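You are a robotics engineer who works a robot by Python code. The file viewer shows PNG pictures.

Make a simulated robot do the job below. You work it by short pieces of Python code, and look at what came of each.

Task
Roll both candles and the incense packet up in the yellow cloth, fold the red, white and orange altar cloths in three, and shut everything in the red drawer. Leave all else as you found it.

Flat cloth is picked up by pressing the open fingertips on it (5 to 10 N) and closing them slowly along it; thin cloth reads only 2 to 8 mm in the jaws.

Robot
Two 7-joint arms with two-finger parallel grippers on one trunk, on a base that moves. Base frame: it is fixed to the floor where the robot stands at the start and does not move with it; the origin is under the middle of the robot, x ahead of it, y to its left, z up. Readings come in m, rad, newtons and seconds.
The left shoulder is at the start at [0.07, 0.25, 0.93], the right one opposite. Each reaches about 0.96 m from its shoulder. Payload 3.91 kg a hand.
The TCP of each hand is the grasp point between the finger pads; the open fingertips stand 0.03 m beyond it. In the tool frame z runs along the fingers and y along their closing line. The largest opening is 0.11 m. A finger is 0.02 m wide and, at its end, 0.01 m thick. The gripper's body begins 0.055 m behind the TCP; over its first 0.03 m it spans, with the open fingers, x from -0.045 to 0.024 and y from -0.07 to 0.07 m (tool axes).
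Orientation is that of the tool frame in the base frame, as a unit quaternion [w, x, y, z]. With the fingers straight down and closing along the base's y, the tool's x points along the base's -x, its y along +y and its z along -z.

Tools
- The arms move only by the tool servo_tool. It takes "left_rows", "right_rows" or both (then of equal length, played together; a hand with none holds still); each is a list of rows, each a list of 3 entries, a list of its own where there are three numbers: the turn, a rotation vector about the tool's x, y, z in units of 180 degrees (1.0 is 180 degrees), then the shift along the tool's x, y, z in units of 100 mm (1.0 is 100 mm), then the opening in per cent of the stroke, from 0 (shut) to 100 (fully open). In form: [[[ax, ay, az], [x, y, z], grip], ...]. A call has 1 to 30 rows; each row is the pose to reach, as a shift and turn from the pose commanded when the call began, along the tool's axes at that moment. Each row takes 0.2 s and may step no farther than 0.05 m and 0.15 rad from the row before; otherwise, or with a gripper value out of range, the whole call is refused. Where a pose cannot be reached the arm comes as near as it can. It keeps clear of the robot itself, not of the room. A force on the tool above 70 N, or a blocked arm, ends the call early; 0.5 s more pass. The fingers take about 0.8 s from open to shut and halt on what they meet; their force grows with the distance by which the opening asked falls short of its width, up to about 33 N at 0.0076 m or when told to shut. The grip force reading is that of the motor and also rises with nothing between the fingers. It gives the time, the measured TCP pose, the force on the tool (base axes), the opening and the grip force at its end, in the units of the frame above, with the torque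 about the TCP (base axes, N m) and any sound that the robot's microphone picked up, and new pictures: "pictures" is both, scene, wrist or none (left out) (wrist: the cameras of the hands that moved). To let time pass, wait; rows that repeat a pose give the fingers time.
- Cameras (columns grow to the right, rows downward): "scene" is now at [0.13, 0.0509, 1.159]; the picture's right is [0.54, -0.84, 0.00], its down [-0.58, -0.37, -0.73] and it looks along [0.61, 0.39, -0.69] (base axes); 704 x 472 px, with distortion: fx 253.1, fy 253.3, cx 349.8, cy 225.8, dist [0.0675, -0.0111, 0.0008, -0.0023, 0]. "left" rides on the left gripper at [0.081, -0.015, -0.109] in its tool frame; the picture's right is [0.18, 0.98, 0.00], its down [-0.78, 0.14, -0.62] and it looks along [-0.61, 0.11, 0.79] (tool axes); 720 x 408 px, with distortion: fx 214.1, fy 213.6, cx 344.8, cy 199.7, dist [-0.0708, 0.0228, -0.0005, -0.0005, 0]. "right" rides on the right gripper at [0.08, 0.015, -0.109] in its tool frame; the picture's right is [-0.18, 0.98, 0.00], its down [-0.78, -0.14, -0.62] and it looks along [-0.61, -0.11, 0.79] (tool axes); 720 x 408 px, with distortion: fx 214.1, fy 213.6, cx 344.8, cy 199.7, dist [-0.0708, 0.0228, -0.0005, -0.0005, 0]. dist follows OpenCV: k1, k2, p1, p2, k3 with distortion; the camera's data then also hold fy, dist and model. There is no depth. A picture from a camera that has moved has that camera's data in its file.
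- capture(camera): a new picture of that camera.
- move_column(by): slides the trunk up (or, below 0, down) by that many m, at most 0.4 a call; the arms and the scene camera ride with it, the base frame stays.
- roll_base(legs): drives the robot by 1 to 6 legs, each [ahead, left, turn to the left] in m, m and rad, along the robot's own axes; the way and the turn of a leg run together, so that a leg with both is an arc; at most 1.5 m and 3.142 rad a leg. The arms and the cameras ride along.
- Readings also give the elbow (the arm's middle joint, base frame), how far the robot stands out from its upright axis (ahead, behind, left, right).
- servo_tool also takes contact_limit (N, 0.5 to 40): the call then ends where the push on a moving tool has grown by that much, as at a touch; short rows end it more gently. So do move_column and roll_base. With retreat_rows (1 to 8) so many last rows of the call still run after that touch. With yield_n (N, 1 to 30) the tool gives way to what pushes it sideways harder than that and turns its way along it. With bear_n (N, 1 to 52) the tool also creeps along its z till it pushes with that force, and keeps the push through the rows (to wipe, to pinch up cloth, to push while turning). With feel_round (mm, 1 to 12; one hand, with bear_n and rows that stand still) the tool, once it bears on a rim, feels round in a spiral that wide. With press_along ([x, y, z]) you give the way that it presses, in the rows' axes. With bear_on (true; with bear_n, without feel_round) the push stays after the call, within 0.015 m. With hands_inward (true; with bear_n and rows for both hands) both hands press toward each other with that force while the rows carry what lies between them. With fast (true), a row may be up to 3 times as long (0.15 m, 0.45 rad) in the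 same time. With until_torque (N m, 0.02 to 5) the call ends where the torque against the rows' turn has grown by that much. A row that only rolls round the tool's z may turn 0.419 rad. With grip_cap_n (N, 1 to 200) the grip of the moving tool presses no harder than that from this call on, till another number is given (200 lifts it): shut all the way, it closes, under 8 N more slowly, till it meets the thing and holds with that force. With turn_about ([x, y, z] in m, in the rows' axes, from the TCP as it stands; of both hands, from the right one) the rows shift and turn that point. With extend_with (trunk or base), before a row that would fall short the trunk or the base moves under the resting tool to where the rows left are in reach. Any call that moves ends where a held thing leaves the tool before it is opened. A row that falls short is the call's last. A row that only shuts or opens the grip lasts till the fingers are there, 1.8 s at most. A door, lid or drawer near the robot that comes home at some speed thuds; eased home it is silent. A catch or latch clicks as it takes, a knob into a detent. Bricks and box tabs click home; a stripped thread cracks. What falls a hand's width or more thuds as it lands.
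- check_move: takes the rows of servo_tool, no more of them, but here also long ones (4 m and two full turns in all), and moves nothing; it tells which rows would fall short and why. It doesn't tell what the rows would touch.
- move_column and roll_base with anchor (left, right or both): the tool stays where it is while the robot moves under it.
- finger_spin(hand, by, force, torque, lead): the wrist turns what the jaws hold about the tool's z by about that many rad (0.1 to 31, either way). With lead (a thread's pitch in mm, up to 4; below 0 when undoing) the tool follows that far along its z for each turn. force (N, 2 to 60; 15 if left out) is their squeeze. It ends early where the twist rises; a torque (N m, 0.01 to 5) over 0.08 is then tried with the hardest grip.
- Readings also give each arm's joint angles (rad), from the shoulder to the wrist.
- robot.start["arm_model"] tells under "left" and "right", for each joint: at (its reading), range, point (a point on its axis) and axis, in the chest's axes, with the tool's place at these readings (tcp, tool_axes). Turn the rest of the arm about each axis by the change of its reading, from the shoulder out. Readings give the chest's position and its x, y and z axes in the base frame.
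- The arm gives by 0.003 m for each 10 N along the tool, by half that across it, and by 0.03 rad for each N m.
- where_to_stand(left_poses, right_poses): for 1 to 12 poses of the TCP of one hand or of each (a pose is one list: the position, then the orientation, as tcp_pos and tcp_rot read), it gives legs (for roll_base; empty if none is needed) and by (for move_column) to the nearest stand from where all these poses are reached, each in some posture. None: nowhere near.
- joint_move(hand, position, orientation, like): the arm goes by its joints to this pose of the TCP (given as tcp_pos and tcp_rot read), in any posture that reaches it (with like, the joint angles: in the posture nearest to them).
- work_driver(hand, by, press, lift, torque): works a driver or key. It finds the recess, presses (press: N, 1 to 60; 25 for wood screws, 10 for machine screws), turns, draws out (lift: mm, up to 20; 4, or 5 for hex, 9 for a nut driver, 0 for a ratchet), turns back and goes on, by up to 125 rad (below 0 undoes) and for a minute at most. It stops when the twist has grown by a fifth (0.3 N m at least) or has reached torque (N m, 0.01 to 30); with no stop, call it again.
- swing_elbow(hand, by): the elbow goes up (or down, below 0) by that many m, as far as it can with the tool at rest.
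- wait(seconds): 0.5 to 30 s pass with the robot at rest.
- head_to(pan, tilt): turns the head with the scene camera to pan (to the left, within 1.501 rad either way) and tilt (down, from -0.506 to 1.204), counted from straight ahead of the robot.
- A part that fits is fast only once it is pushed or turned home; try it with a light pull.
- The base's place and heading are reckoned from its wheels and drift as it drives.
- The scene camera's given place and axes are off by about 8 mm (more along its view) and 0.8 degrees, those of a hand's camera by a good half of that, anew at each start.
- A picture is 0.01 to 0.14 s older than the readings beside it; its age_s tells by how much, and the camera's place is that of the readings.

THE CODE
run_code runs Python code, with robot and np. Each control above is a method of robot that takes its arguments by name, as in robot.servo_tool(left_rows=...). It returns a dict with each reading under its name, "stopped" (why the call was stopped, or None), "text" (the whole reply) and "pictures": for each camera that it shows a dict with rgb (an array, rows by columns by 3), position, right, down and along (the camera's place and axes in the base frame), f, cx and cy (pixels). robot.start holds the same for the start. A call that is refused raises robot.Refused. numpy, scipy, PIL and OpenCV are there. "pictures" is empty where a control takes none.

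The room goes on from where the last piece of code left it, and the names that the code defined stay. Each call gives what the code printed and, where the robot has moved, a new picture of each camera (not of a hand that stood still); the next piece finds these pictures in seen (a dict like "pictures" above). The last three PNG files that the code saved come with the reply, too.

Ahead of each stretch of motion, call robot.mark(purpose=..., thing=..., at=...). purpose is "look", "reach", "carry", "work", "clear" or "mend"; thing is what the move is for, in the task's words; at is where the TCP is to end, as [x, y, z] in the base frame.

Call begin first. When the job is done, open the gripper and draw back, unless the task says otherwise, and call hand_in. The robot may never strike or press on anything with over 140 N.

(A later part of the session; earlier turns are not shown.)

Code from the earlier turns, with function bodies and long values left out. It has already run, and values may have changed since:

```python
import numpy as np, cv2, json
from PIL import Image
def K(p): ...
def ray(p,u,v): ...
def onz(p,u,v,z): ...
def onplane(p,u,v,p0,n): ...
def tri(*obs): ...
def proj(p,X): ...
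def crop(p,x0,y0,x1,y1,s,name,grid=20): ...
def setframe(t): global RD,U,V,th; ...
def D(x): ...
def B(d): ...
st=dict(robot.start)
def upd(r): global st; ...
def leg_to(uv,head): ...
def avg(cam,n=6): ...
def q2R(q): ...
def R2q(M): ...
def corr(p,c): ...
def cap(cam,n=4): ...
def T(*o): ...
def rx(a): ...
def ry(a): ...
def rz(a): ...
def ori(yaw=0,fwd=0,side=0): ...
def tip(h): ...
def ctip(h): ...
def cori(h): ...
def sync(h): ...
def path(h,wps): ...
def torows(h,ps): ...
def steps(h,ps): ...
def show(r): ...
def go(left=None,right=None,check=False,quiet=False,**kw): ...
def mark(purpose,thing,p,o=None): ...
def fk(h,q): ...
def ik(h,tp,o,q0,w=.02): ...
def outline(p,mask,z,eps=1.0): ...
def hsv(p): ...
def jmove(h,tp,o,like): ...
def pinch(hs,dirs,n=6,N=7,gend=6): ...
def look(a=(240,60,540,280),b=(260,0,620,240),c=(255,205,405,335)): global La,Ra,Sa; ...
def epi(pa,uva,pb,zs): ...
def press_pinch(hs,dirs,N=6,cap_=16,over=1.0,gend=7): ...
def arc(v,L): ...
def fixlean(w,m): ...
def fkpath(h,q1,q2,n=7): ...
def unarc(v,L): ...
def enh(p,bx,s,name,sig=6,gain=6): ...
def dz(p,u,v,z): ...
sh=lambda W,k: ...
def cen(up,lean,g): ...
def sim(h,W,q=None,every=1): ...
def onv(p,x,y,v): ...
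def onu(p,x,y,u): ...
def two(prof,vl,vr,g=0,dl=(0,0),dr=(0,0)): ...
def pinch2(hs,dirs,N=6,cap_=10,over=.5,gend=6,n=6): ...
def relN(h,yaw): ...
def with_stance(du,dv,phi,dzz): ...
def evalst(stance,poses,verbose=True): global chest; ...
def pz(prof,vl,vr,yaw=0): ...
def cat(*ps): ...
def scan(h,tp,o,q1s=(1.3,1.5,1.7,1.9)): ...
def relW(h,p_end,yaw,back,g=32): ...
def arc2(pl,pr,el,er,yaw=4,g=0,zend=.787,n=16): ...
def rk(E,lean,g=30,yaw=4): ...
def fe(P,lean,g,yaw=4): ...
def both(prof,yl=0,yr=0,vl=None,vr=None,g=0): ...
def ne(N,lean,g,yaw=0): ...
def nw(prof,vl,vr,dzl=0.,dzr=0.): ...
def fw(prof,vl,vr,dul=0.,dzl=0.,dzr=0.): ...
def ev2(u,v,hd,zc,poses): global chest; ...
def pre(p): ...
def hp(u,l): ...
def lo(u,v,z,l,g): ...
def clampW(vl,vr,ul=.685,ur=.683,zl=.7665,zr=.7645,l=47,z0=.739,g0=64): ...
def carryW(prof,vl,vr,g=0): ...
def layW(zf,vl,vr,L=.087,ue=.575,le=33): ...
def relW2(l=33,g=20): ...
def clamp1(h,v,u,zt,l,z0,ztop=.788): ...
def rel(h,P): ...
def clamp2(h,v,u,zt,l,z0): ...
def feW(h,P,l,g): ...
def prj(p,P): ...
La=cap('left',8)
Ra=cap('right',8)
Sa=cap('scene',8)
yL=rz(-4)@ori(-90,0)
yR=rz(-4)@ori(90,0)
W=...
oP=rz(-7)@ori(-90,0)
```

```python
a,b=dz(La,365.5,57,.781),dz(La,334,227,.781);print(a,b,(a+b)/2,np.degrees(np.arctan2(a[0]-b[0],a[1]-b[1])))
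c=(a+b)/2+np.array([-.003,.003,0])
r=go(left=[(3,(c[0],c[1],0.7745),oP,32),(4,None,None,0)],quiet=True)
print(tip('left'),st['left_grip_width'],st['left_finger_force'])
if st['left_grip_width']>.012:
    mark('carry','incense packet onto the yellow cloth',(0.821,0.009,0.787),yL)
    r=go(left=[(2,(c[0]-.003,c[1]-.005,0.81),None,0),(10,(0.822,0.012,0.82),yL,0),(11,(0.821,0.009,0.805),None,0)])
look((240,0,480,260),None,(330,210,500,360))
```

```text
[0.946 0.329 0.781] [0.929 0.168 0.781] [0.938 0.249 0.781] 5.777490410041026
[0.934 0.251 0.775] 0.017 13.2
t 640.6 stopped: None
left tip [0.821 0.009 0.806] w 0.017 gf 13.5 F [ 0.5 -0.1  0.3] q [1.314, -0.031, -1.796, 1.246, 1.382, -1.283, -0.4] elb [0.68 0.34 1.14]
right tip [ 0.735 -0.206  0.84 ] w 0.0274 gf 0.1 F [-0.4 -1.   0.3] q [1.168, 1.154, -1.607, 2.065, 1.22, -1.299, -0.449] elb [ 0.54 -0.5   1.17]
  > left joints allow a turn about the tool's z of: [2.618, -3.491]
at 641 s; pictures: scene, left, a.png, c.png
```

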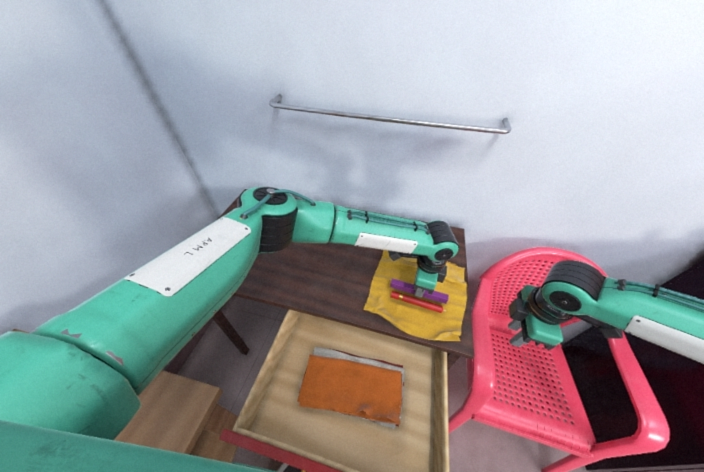

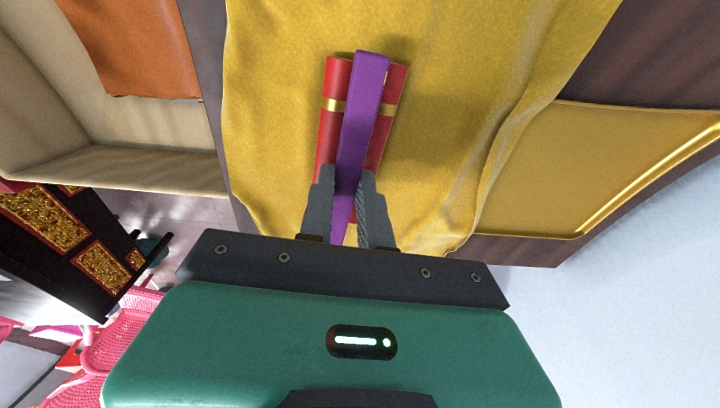

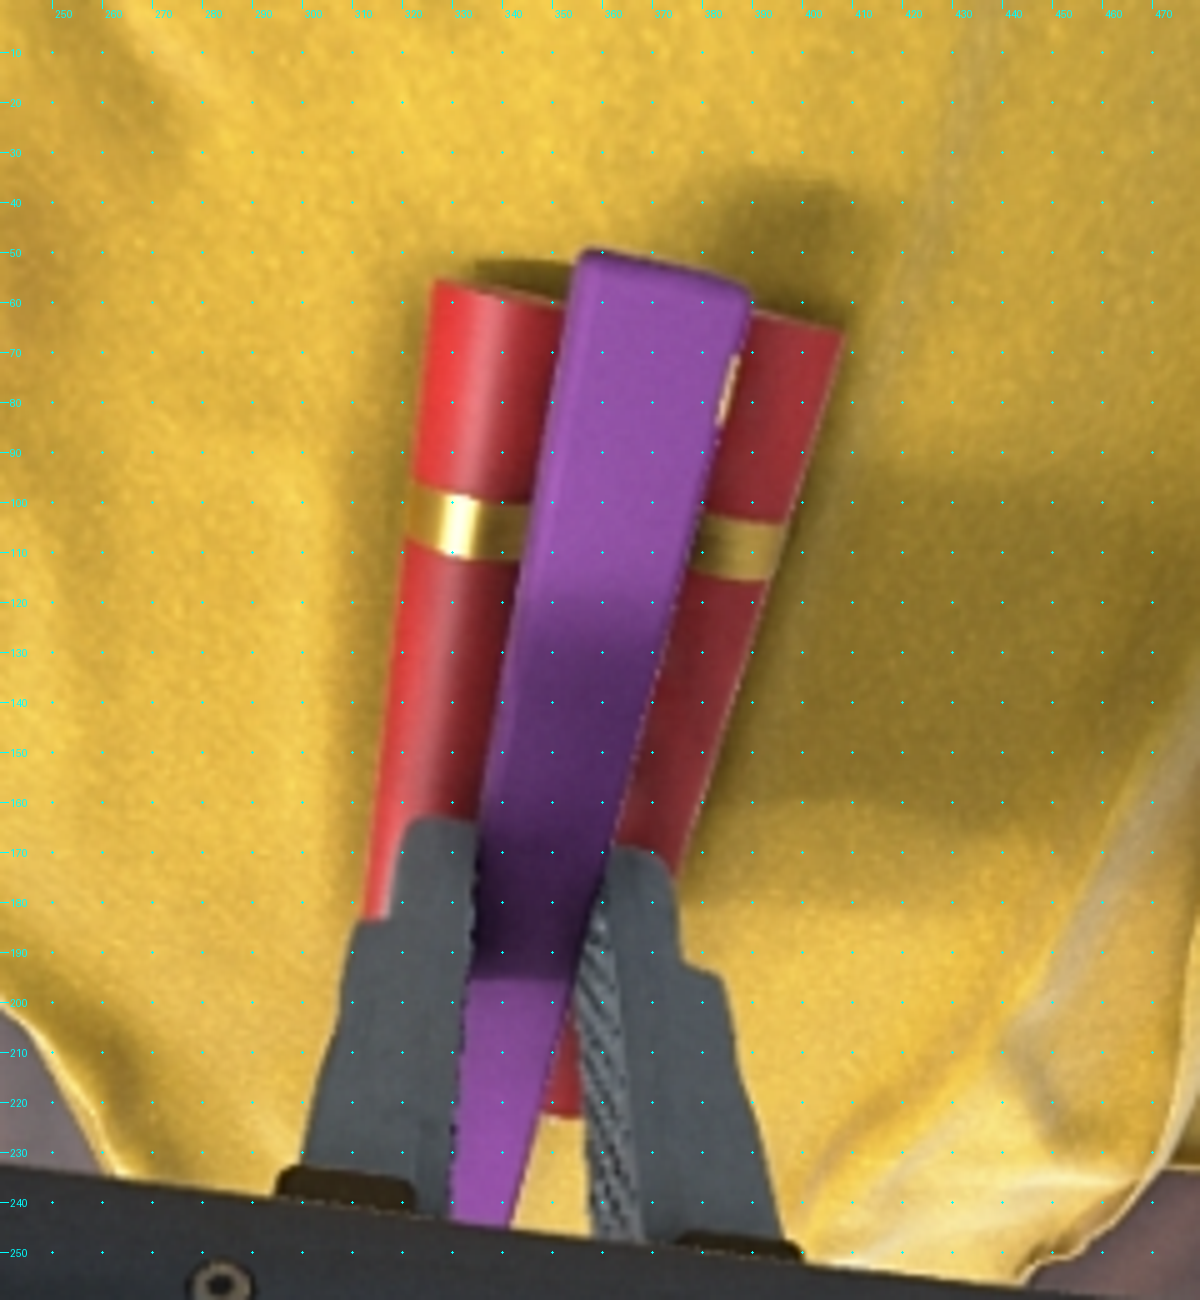

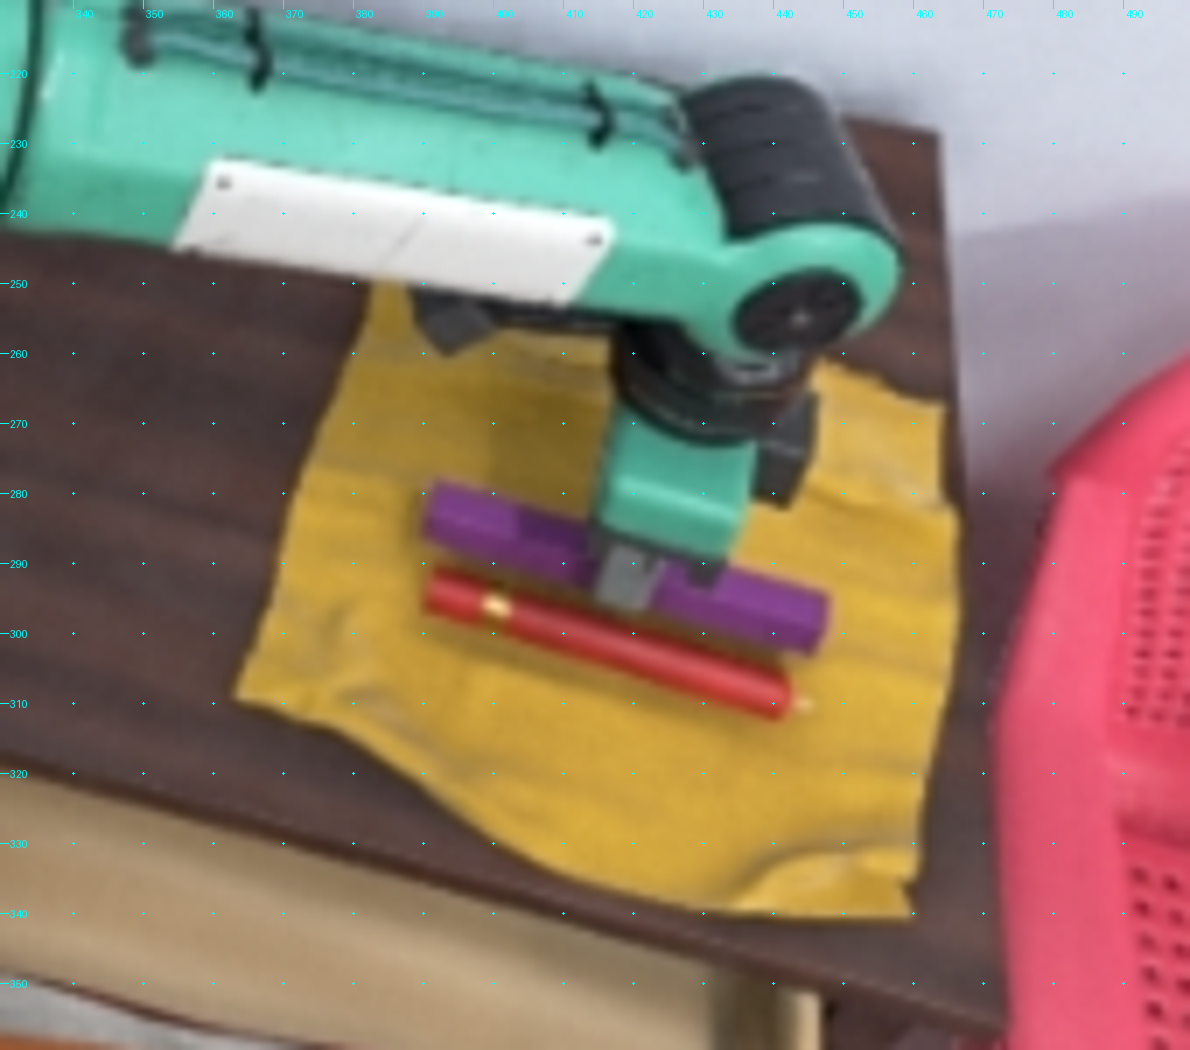

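```python
print('cand outer',dz(La,326,57,.774),dz(La,408,66,.774))
print('packet',dz(La,355,51,.812),dz(La,389,58,.812))
crop(Sa,350,285,475,350,9,'c.png',10)
Lf=La
Image.fromarray(La['rgb']).resize((1440,816),Image.BICUBIC).save('a.png')
for p in[(363.5,309),(370,311.5),(378,314),(390,321),(400,328),(410,334),(420,337.5),(433,340),(445,341),(460,341),(460,335),(450,332)]:print(p,dz(Sa,*p,.763))
```

```text
cand outer [0.802 0.081 0.774] [0.859 0.082 0.774]
packet [0.82  0.088 0.812] [0.838 0.087 0.812]
(363.5, 309) [0.742 0.152 0.763]
(370, 311.5) [0.74  0.133 0.763]
(378, 314) [0.738 0.109 0.763]
(390, 321) [0.727 0.073 0.763]
(400, 328) [0.715 0.044 0.763]
(410, 334) [0.706 0.016 0.763]
(420, 337.5) [ 0.704 -0.01   0.763]
(433, 340) [ 0.707 -0.044  0.763]
(445, 341) [ 0.713 -0.074  0.763]
(460, 341) [ 0.724 -0.112  0.763]
(460, 335) [ 0.74  -0.113  0.763]
(450, 332) [ 0.741 -0.087  0.763]
at 641 s; pictures: c.png, a.png
```

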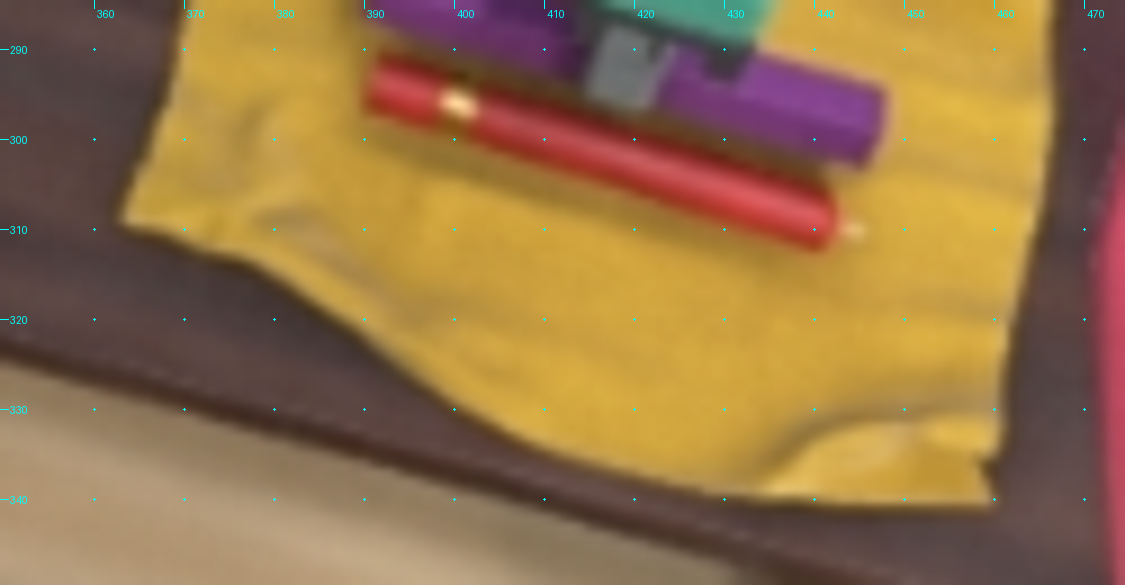

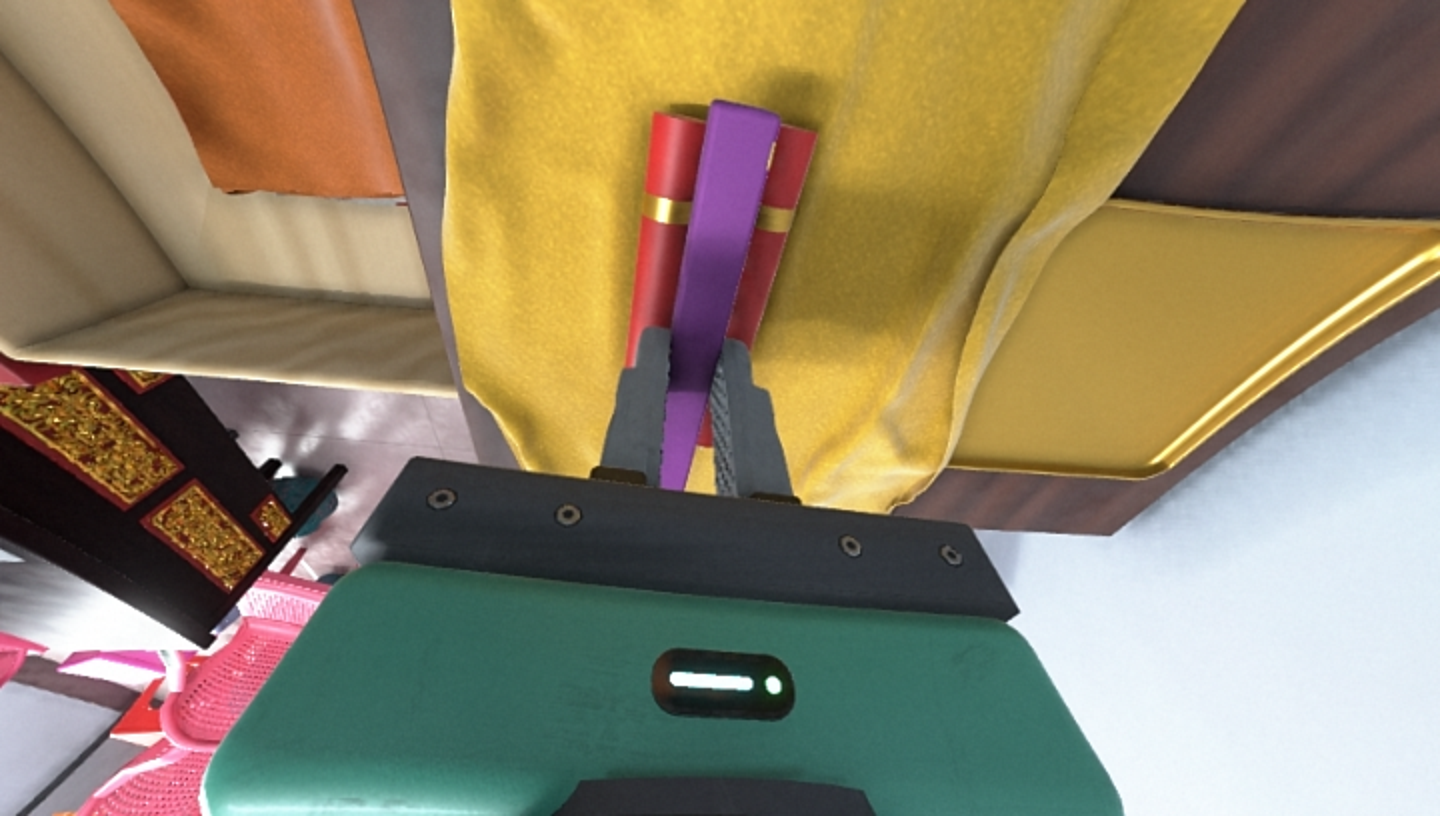

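```python
r=go(left=[(2,(0.8228,0.009,0.792),None,0),(3,(0.8228,0.009,0.7875),None,0),(4,None,None,26),(5,None,None,26)],quiet=True)
print(D(st['left_force']))
mark('clear','incense packet',(0.81,0.03,0.82),yL)
r=go(left=[(2,(0.818,0.015,0.818),None,28)])
look((240,0,480,260),None,(330,210,500,360))
for vl,vr in[(0.10,-0.09),(0.085,-0.08),(0.07,-0.07),(0.055,-0.06)]:
    print(vl,vr);go(left=[(6,(0.735,vl,0.80),ori(-90,0),28)],right=[(6,(0.72,vr,0.80),ori(90,0),28)],check=True)
```

```text
[ 0.735 -0.331  0.5  ]
t 643.0 stopped: None
left tip [0.818 0.015 0.819] w 0.0289 gf 0.1 F [ 0.7 -0.3  0.2] q [1.326, -0.007, -1.777, 1.286, 1.382, -1.311, -0.384] elb [0.68 0.35 1.14]
right tip [ 0.735 -0.206  0.84 ] w 0.0274 gf 0.0 F [-0.4 -0.9  0.2] q [1.168, 1.154, -1.607, 2.065, 1.22, -1.299, -0.449] elb [ 0.54 -0.5   1.17]
  > left joints allow a turn about the tool's z of: [2.618, -3.491]
0.1 -0.09
left steps 0.029 0.012
right steps 0.03 0.012
every row is in reach
0.085 -0.08
left steps 0.026 0.012
right steps 0.032 0.012
every row is in reach
0.07 -0.07
left steps 0.024 0.012
right steps 0.034 0.012
every row is in reach
0.055 -0.06
left steps 0.023 0.012
right steps 0.036 0.012
every row is in reach
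at 643 s; pictures: scene, left, a.png, c.png
```

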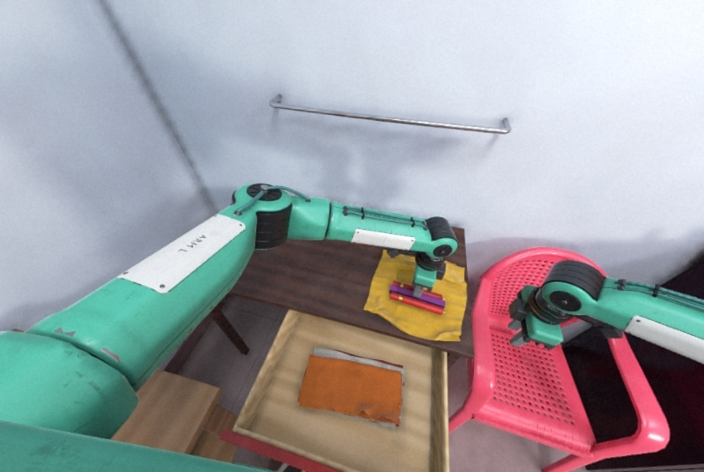

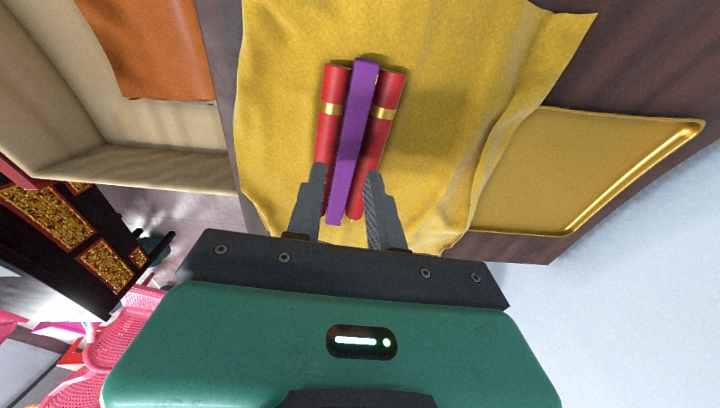

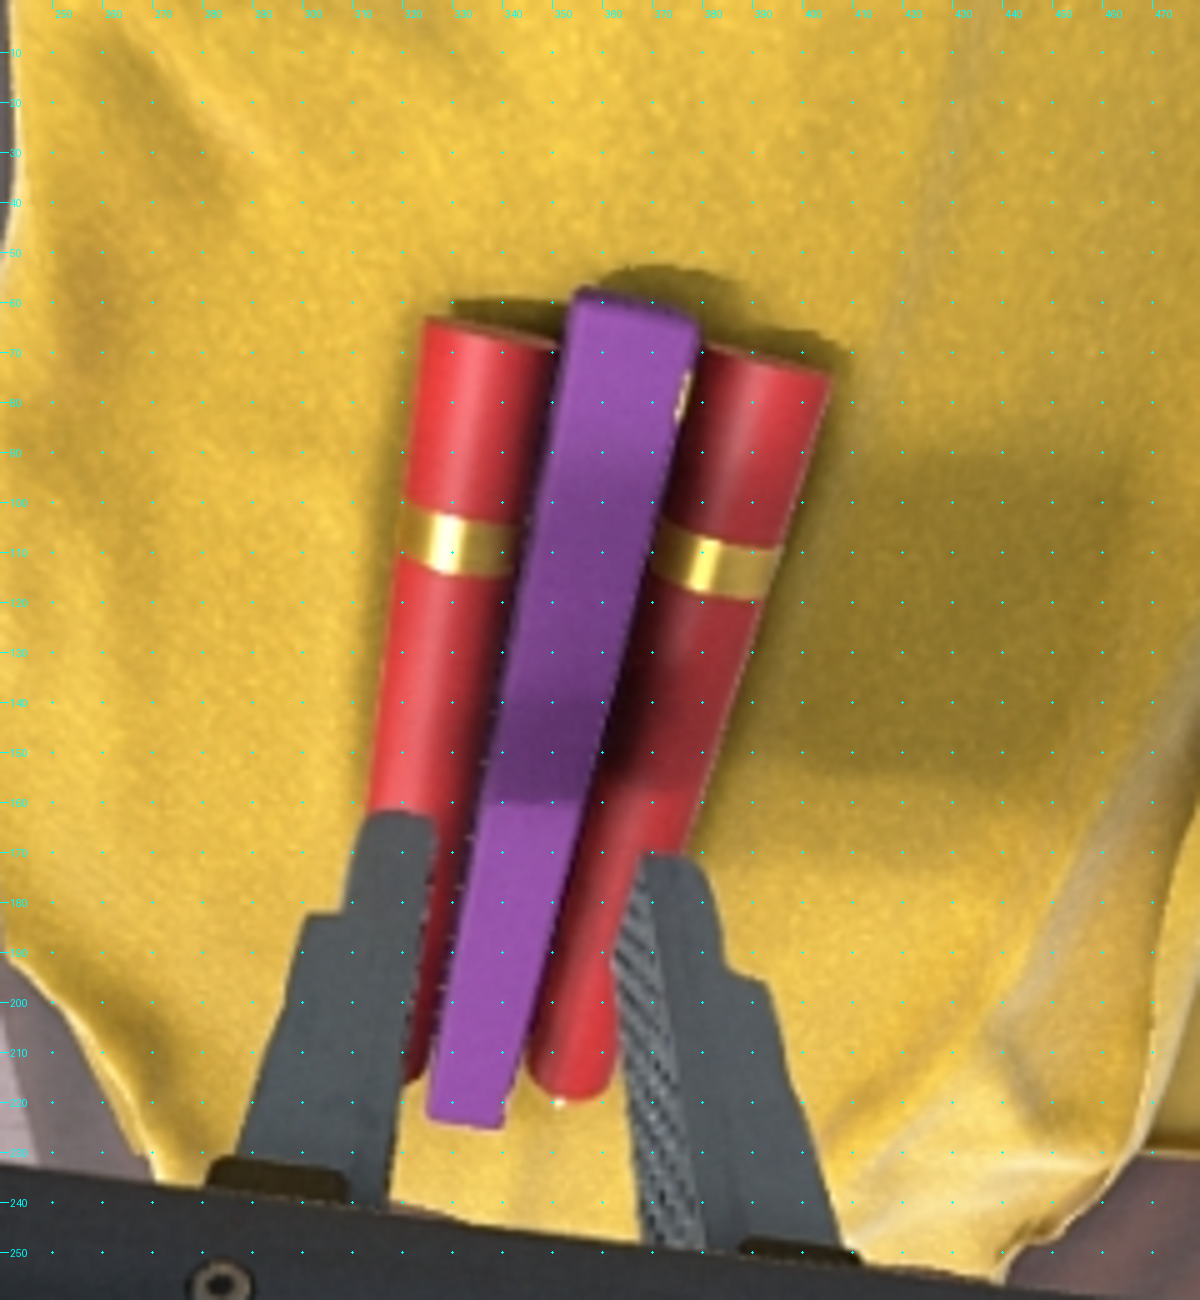

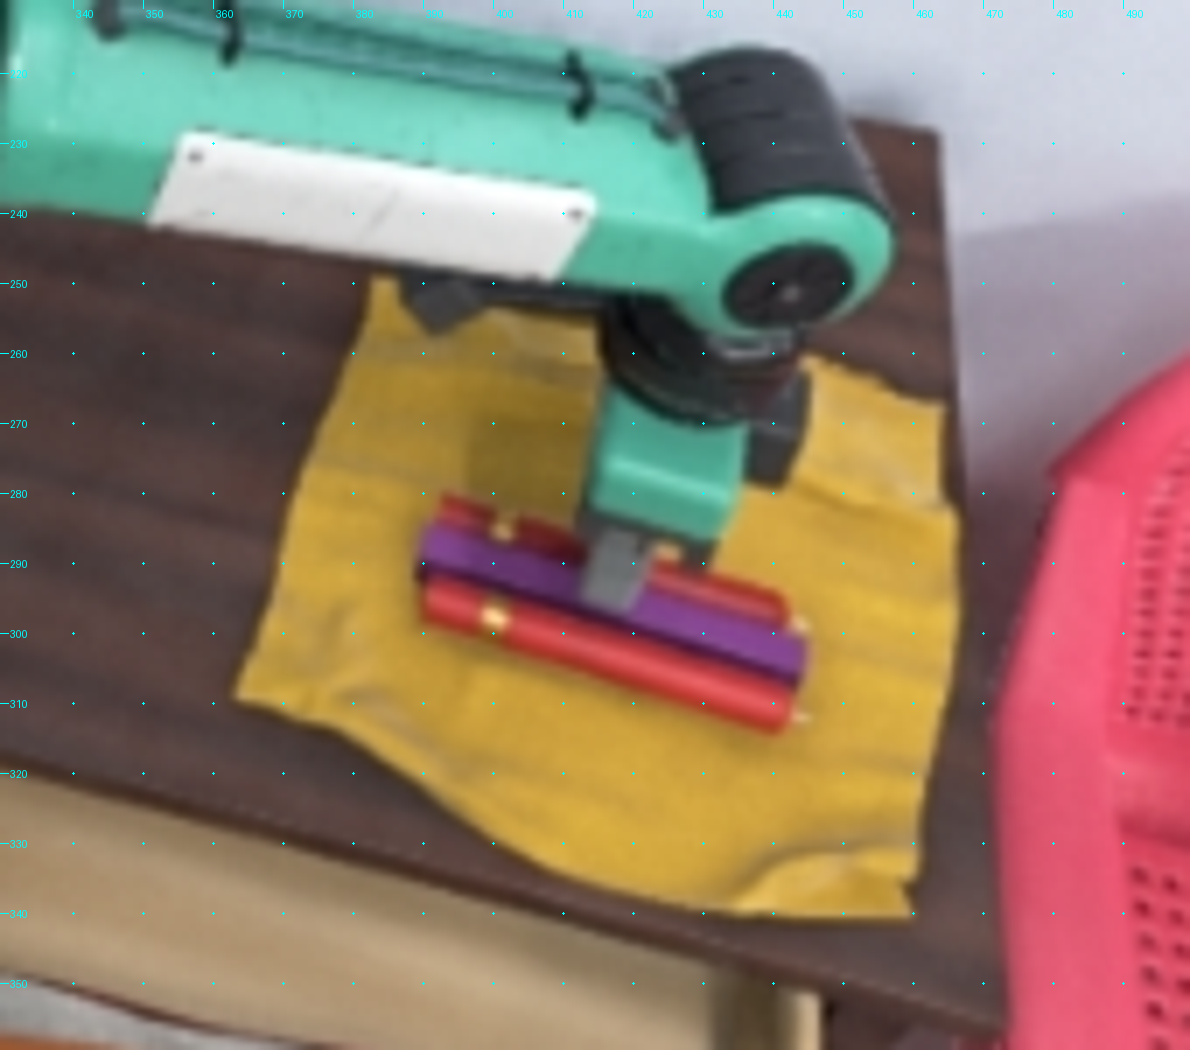

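```python
pL=rz(-10)@ori(-90,0);pR=rz(-2)@ori(90,0)
mark('reach','near hem of the yellow cloth',(0.728,0.088,0.769),pL)
W=dict(left=[(5,(0.728,0.088,0.805),pL,28),(6,(0.728,0.088,0.795),pL,28)],right=[(5,(0.722,-0.085,0.808),pR,30),(6,(0.722,-0.085,0.797),pR,30)])
r=go(**W)
look((230,0,480,250),(230,0,480,250),(330,210,500,360))
```

```text
t 645.1 stopped: None
left tip [0.728 0.088 0.796] w 0.0289 gf 0.0 F [ 0.6 -0.4  0.6] q [1.318, 0.211, -1.869, 1.688, 1.269, -1.258, -0.272] elb [0.67 0.44 1.13]
right tip [ 0.722 -0.086  0.797] w 0.0303 gf 0.0 F [-0.2 -1.1  0.4] q [1.115, 0.86, -1.655, 2.025, 1.098, -1.326, -0.208] elb [ 0.61 -0.43  1.12]
  > left joints allow a turn about the tool's z of: [2.793, -4.014]
  > right joints allow a turn about the tool's z of: [3.84, -2.967]
at 645 s; pictures: scene, right, left, a.png, b.png, c.png
```

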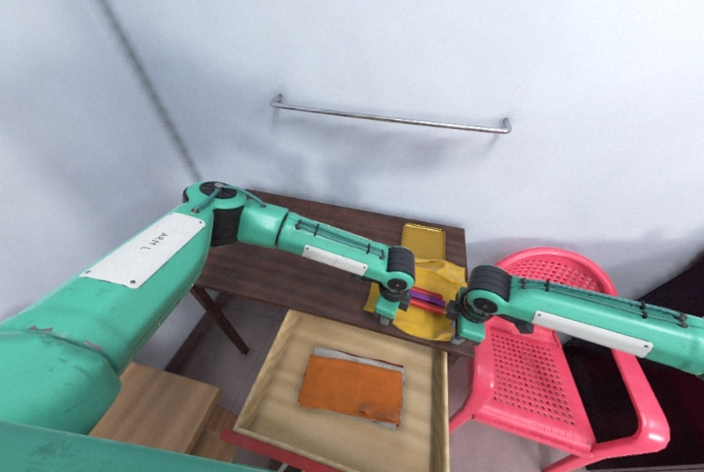

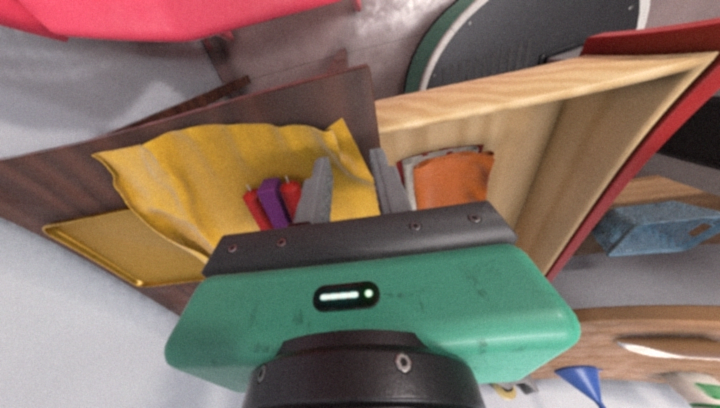

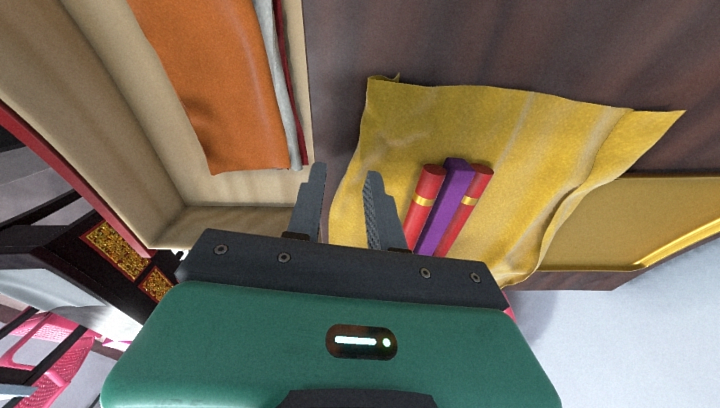

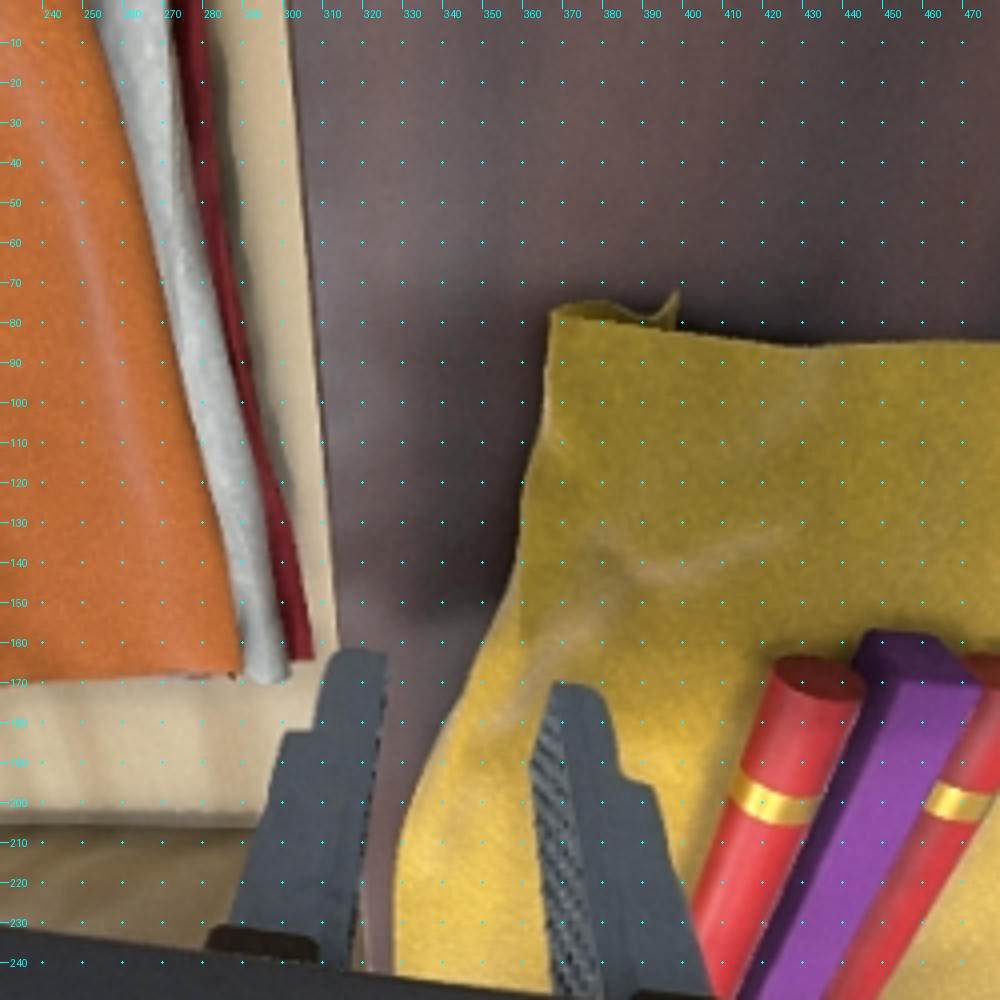

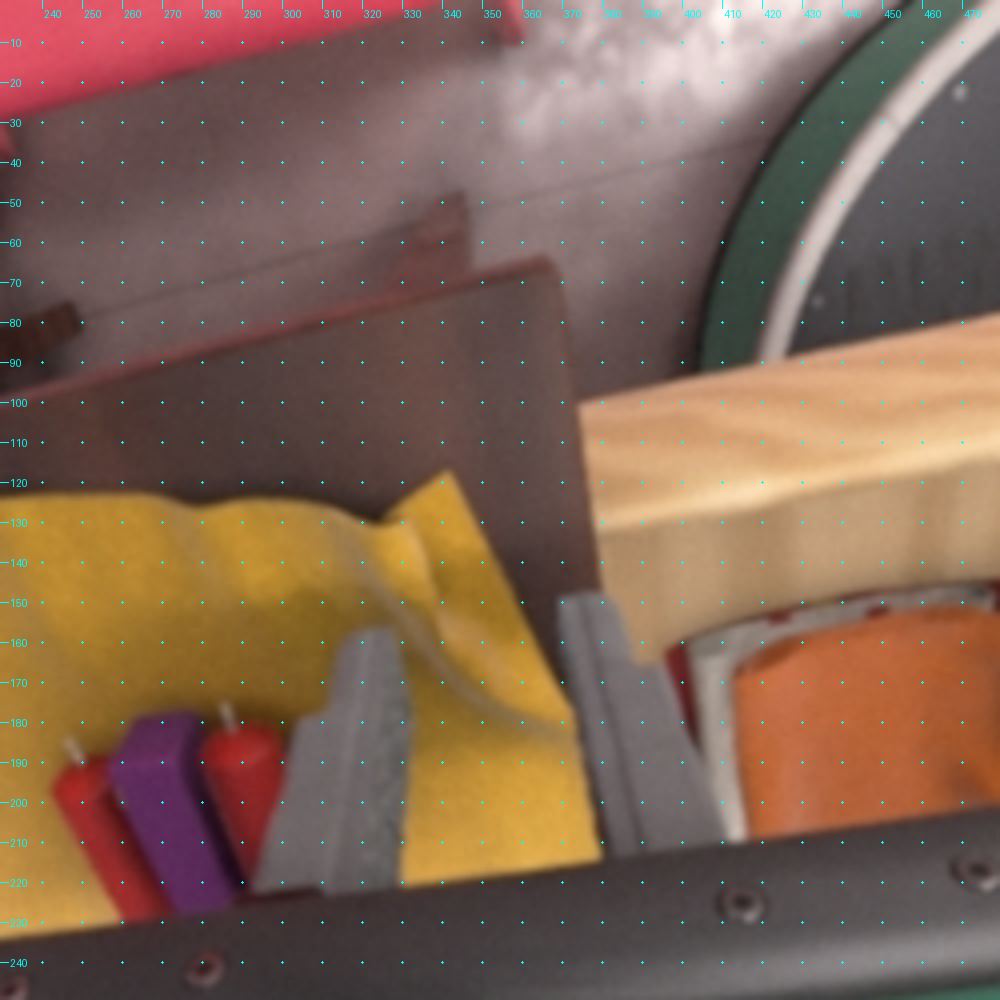

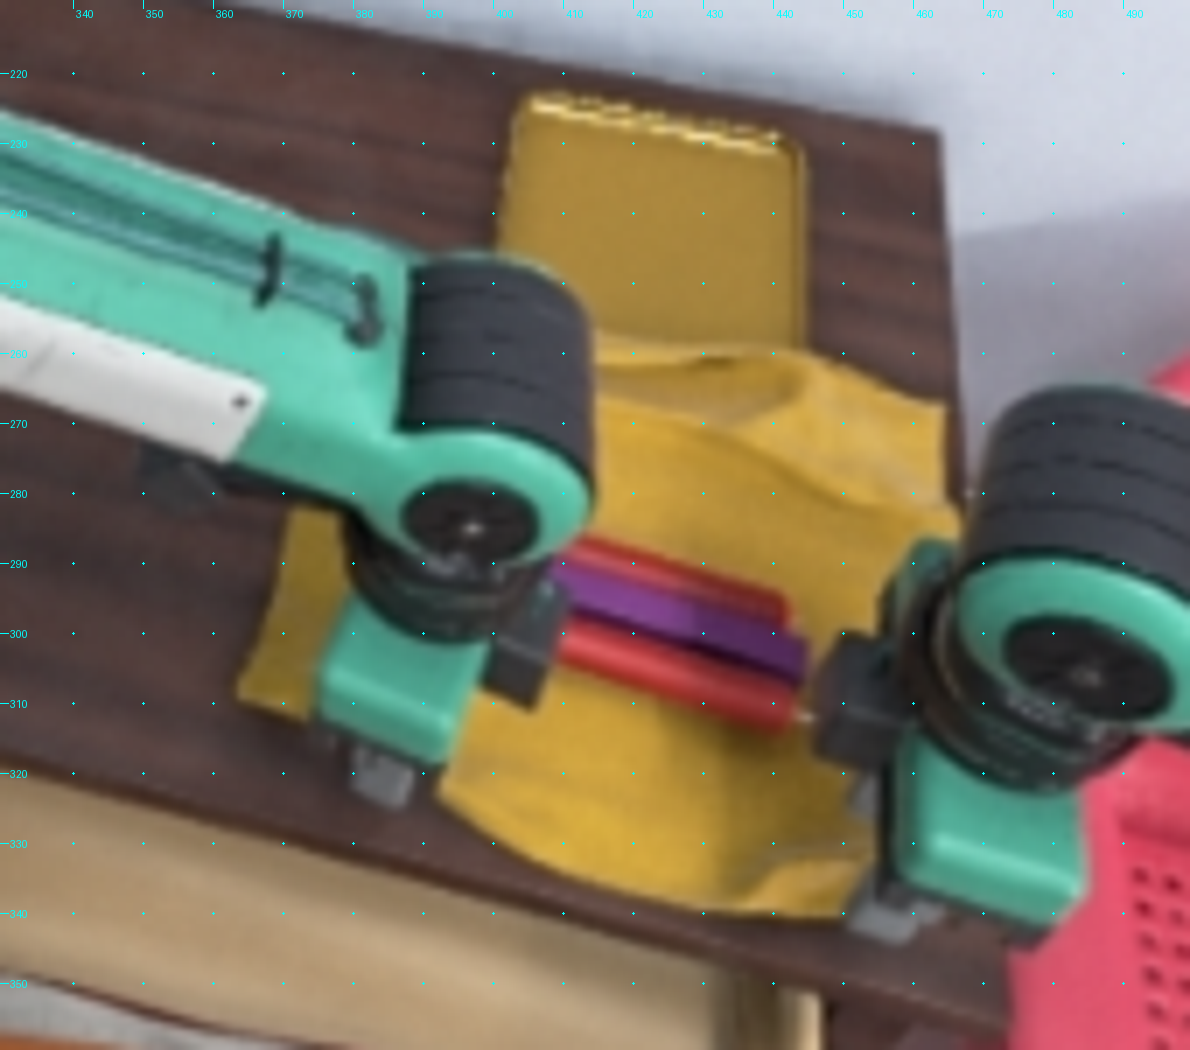

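```python
for p in[(367,78),(365,100),(359,130),(357,145),(350,162),(342,180),(334,197),(329,212),(328,235),(399,73)]:print('L',p,dz(La,*p,.765))
for p in[(342,118),(350,134),(358,151),(366,167),(373,180),(376,195),(379,213),(331,131),(338,152),(345,163)]:print('R',p,dz(Ra,*p,.763))
print('A ends',dz(La,434,169,.773),dz(Ra,291,188,.773),'B',dz(La,484,170,.773),dz(Ra,253,196,.773))
print('desk edge',dz(La,313,160,.76),dz(Ra,380,140,.76))
```

```text
L (367, 78) [0.745 0.149 0.765]
L (365, 100) [0.744 0.134 0.765]
L (359, 130) [0.741 0.112 0.765]
L (357, 145) [0.739 0.099 0.765]
L (350, 162) [0.734 0.083 0.765]
L (342, 180) [0.727 0.064 0.765]
L (334, 197) [0.719 0.044 0.765]
L (329, 212) [0.713 0.025 0.765]
L (328, 235) [ 0.71  -0.01   0.765]
L (399, 73) [0.767 0.152 0.765]
R (342, 118) [ 0.723 -0.108  0.763]
R (350, 134) [ 0.719 -0.093  0.763]
R (358, 151) [ 0.715 -0.075  0.763]
R (366, 167) [ 0.711 -0.057  0.763]
R (373, 180) [ 0.706 -0.04   0.763]
R (376, 195) [ 0.706 -0.021  0.763]
R (379, 213) [0.706 0.006 0.763]
R (331, 131) [ 0.735 -0.099  0.763]
R (338, 152) [ 0.733 -0.078  0.763]
R (345, 163) [ 0.73  -0.066  0.763]
A ends [0.806 0.081 0.773] [ 0.787 -0.056  0.773] B [0.851 0.081 0.773] [ 0.83  -0.055  0.773]
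desk edge [0.701 0.082 0.76 ] [ 0.694 -0.08   0.76 ]
at 645 s; pictures: none, as the robot has not moved
```

```python
pL=rz(-16)@ori(-90,0);pR=rz(-9)@ori(90,0)
r=go(left=[(2,(0.7225,0.068,0.782),pL,28),(4,(0.7225,0.068,0.769),pL,28)],right=[(2,(0.716,-0.080,0.783),pR,28),(4,(0.716,-0.080,0.767),pR,28)],quiet=True)
mark('work','near hem of the yellow cloth',(0.73,0.066,0.765),pL)
r=press_pinch(['left','right'],[rz(-16)@np.array([1,0,0]),rz(-9)@np.array([1,0,0])],N=5,cap_=16,over=.7)
look((260,60,440,240),(260,60,440,240),None)
```

```text
t 652.8 stopped: None
left tip [0.73  0.066 0.764] w 0.0019 gf 16.8 F [1.  0.2 4.7] q [1.269, 0.143, -1.89, 1.59, 1.246, -1.229, -0.389] elb [0.67 0.41 1.12]
right tip [ 0.723 -0.082  0.762] w 0.0004 gf 0.4 F [-0.5 -0.4  5. ] q [1.051, 0.824, -1.655, 1.957, 1.045, -1.292, -0.101] elb [ 0.61 -0.42  1.1 ]
  > left joints allow a turn about the tool's z of: [2.618, -4.189]
  > right joints allow a turn about the tool's z of: [4.363, -3.142]
at 653 s; pictures: scene, right, left, a.png, b.png
```

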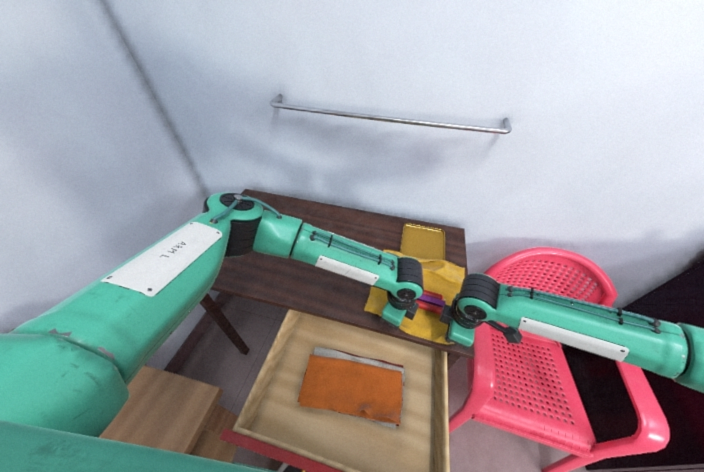

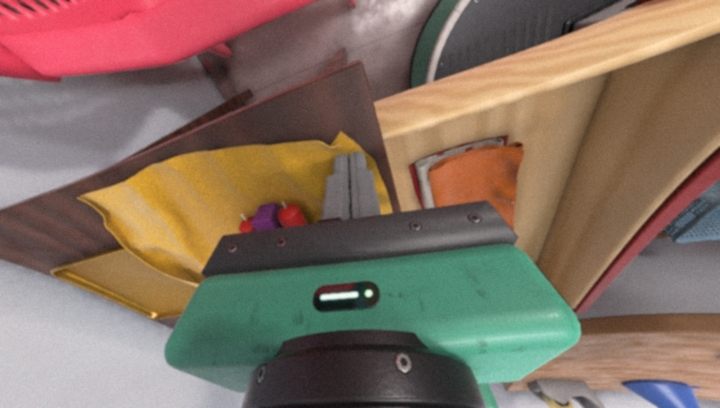

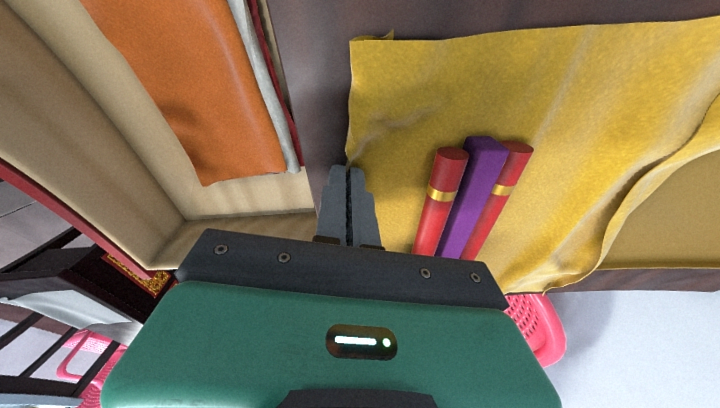

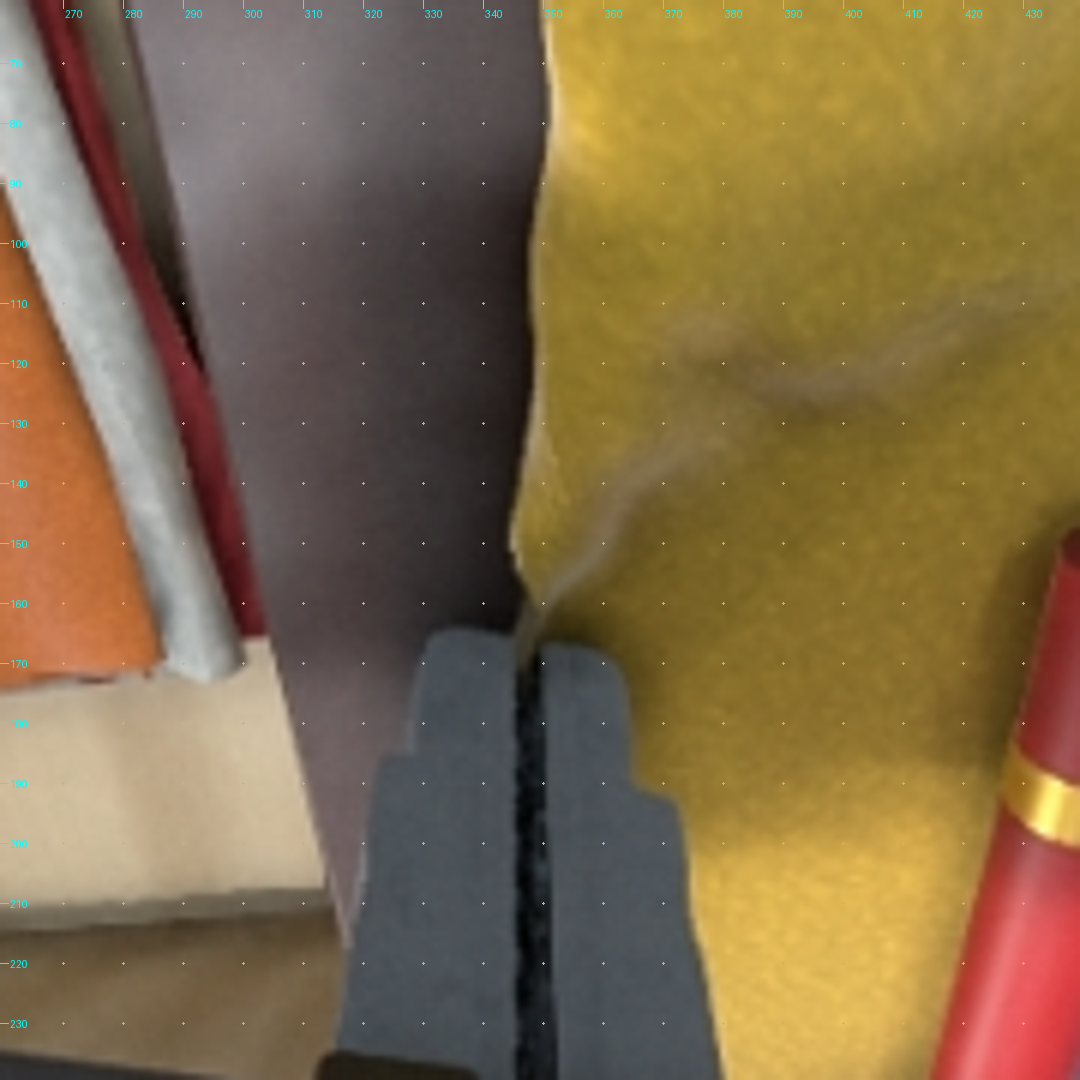

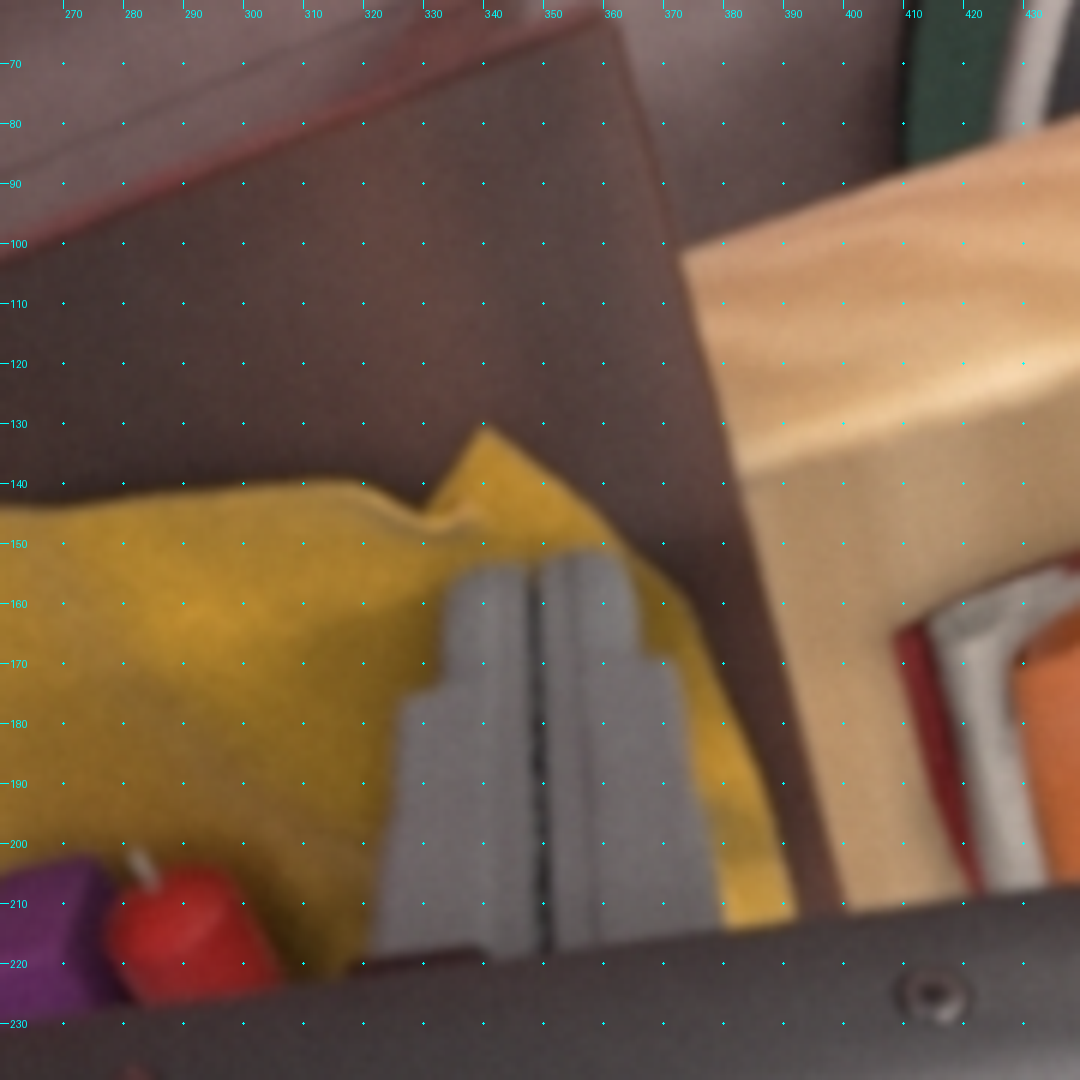

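```python
for p in[(340,131),(358,145),(373,159),(380,175),(387,192),(392,211)]:print('R',p,dz(Ra,*p,.762))
mark('mend','near hem of the yellow cloth',(0.716,-0.08,0.775),pR)
r=go(right=[(1,(0.722,-0.081,0.770),pR,4),(3,(0.716,-0.080,0.778),pR,28)],quiet=True)
look(None,(260,60,440,240),(400,280,500,360))
```

```text
R (340, 131) [ 0.722 -0.105  0.762]
R (358, 145) [ 0.713 -0.091  0.762]
R (373, 159) [ 0.705 -0.076  0.762]
R (380, 175) [ 0.704 -0.06   0.762]
R (387, 192) [ 0.702 -0.041  0.762]
R (392, 211) [ 0.703 -0.018  0.762]
at 654 s; pictures: scene, right, b.png, c.png
```

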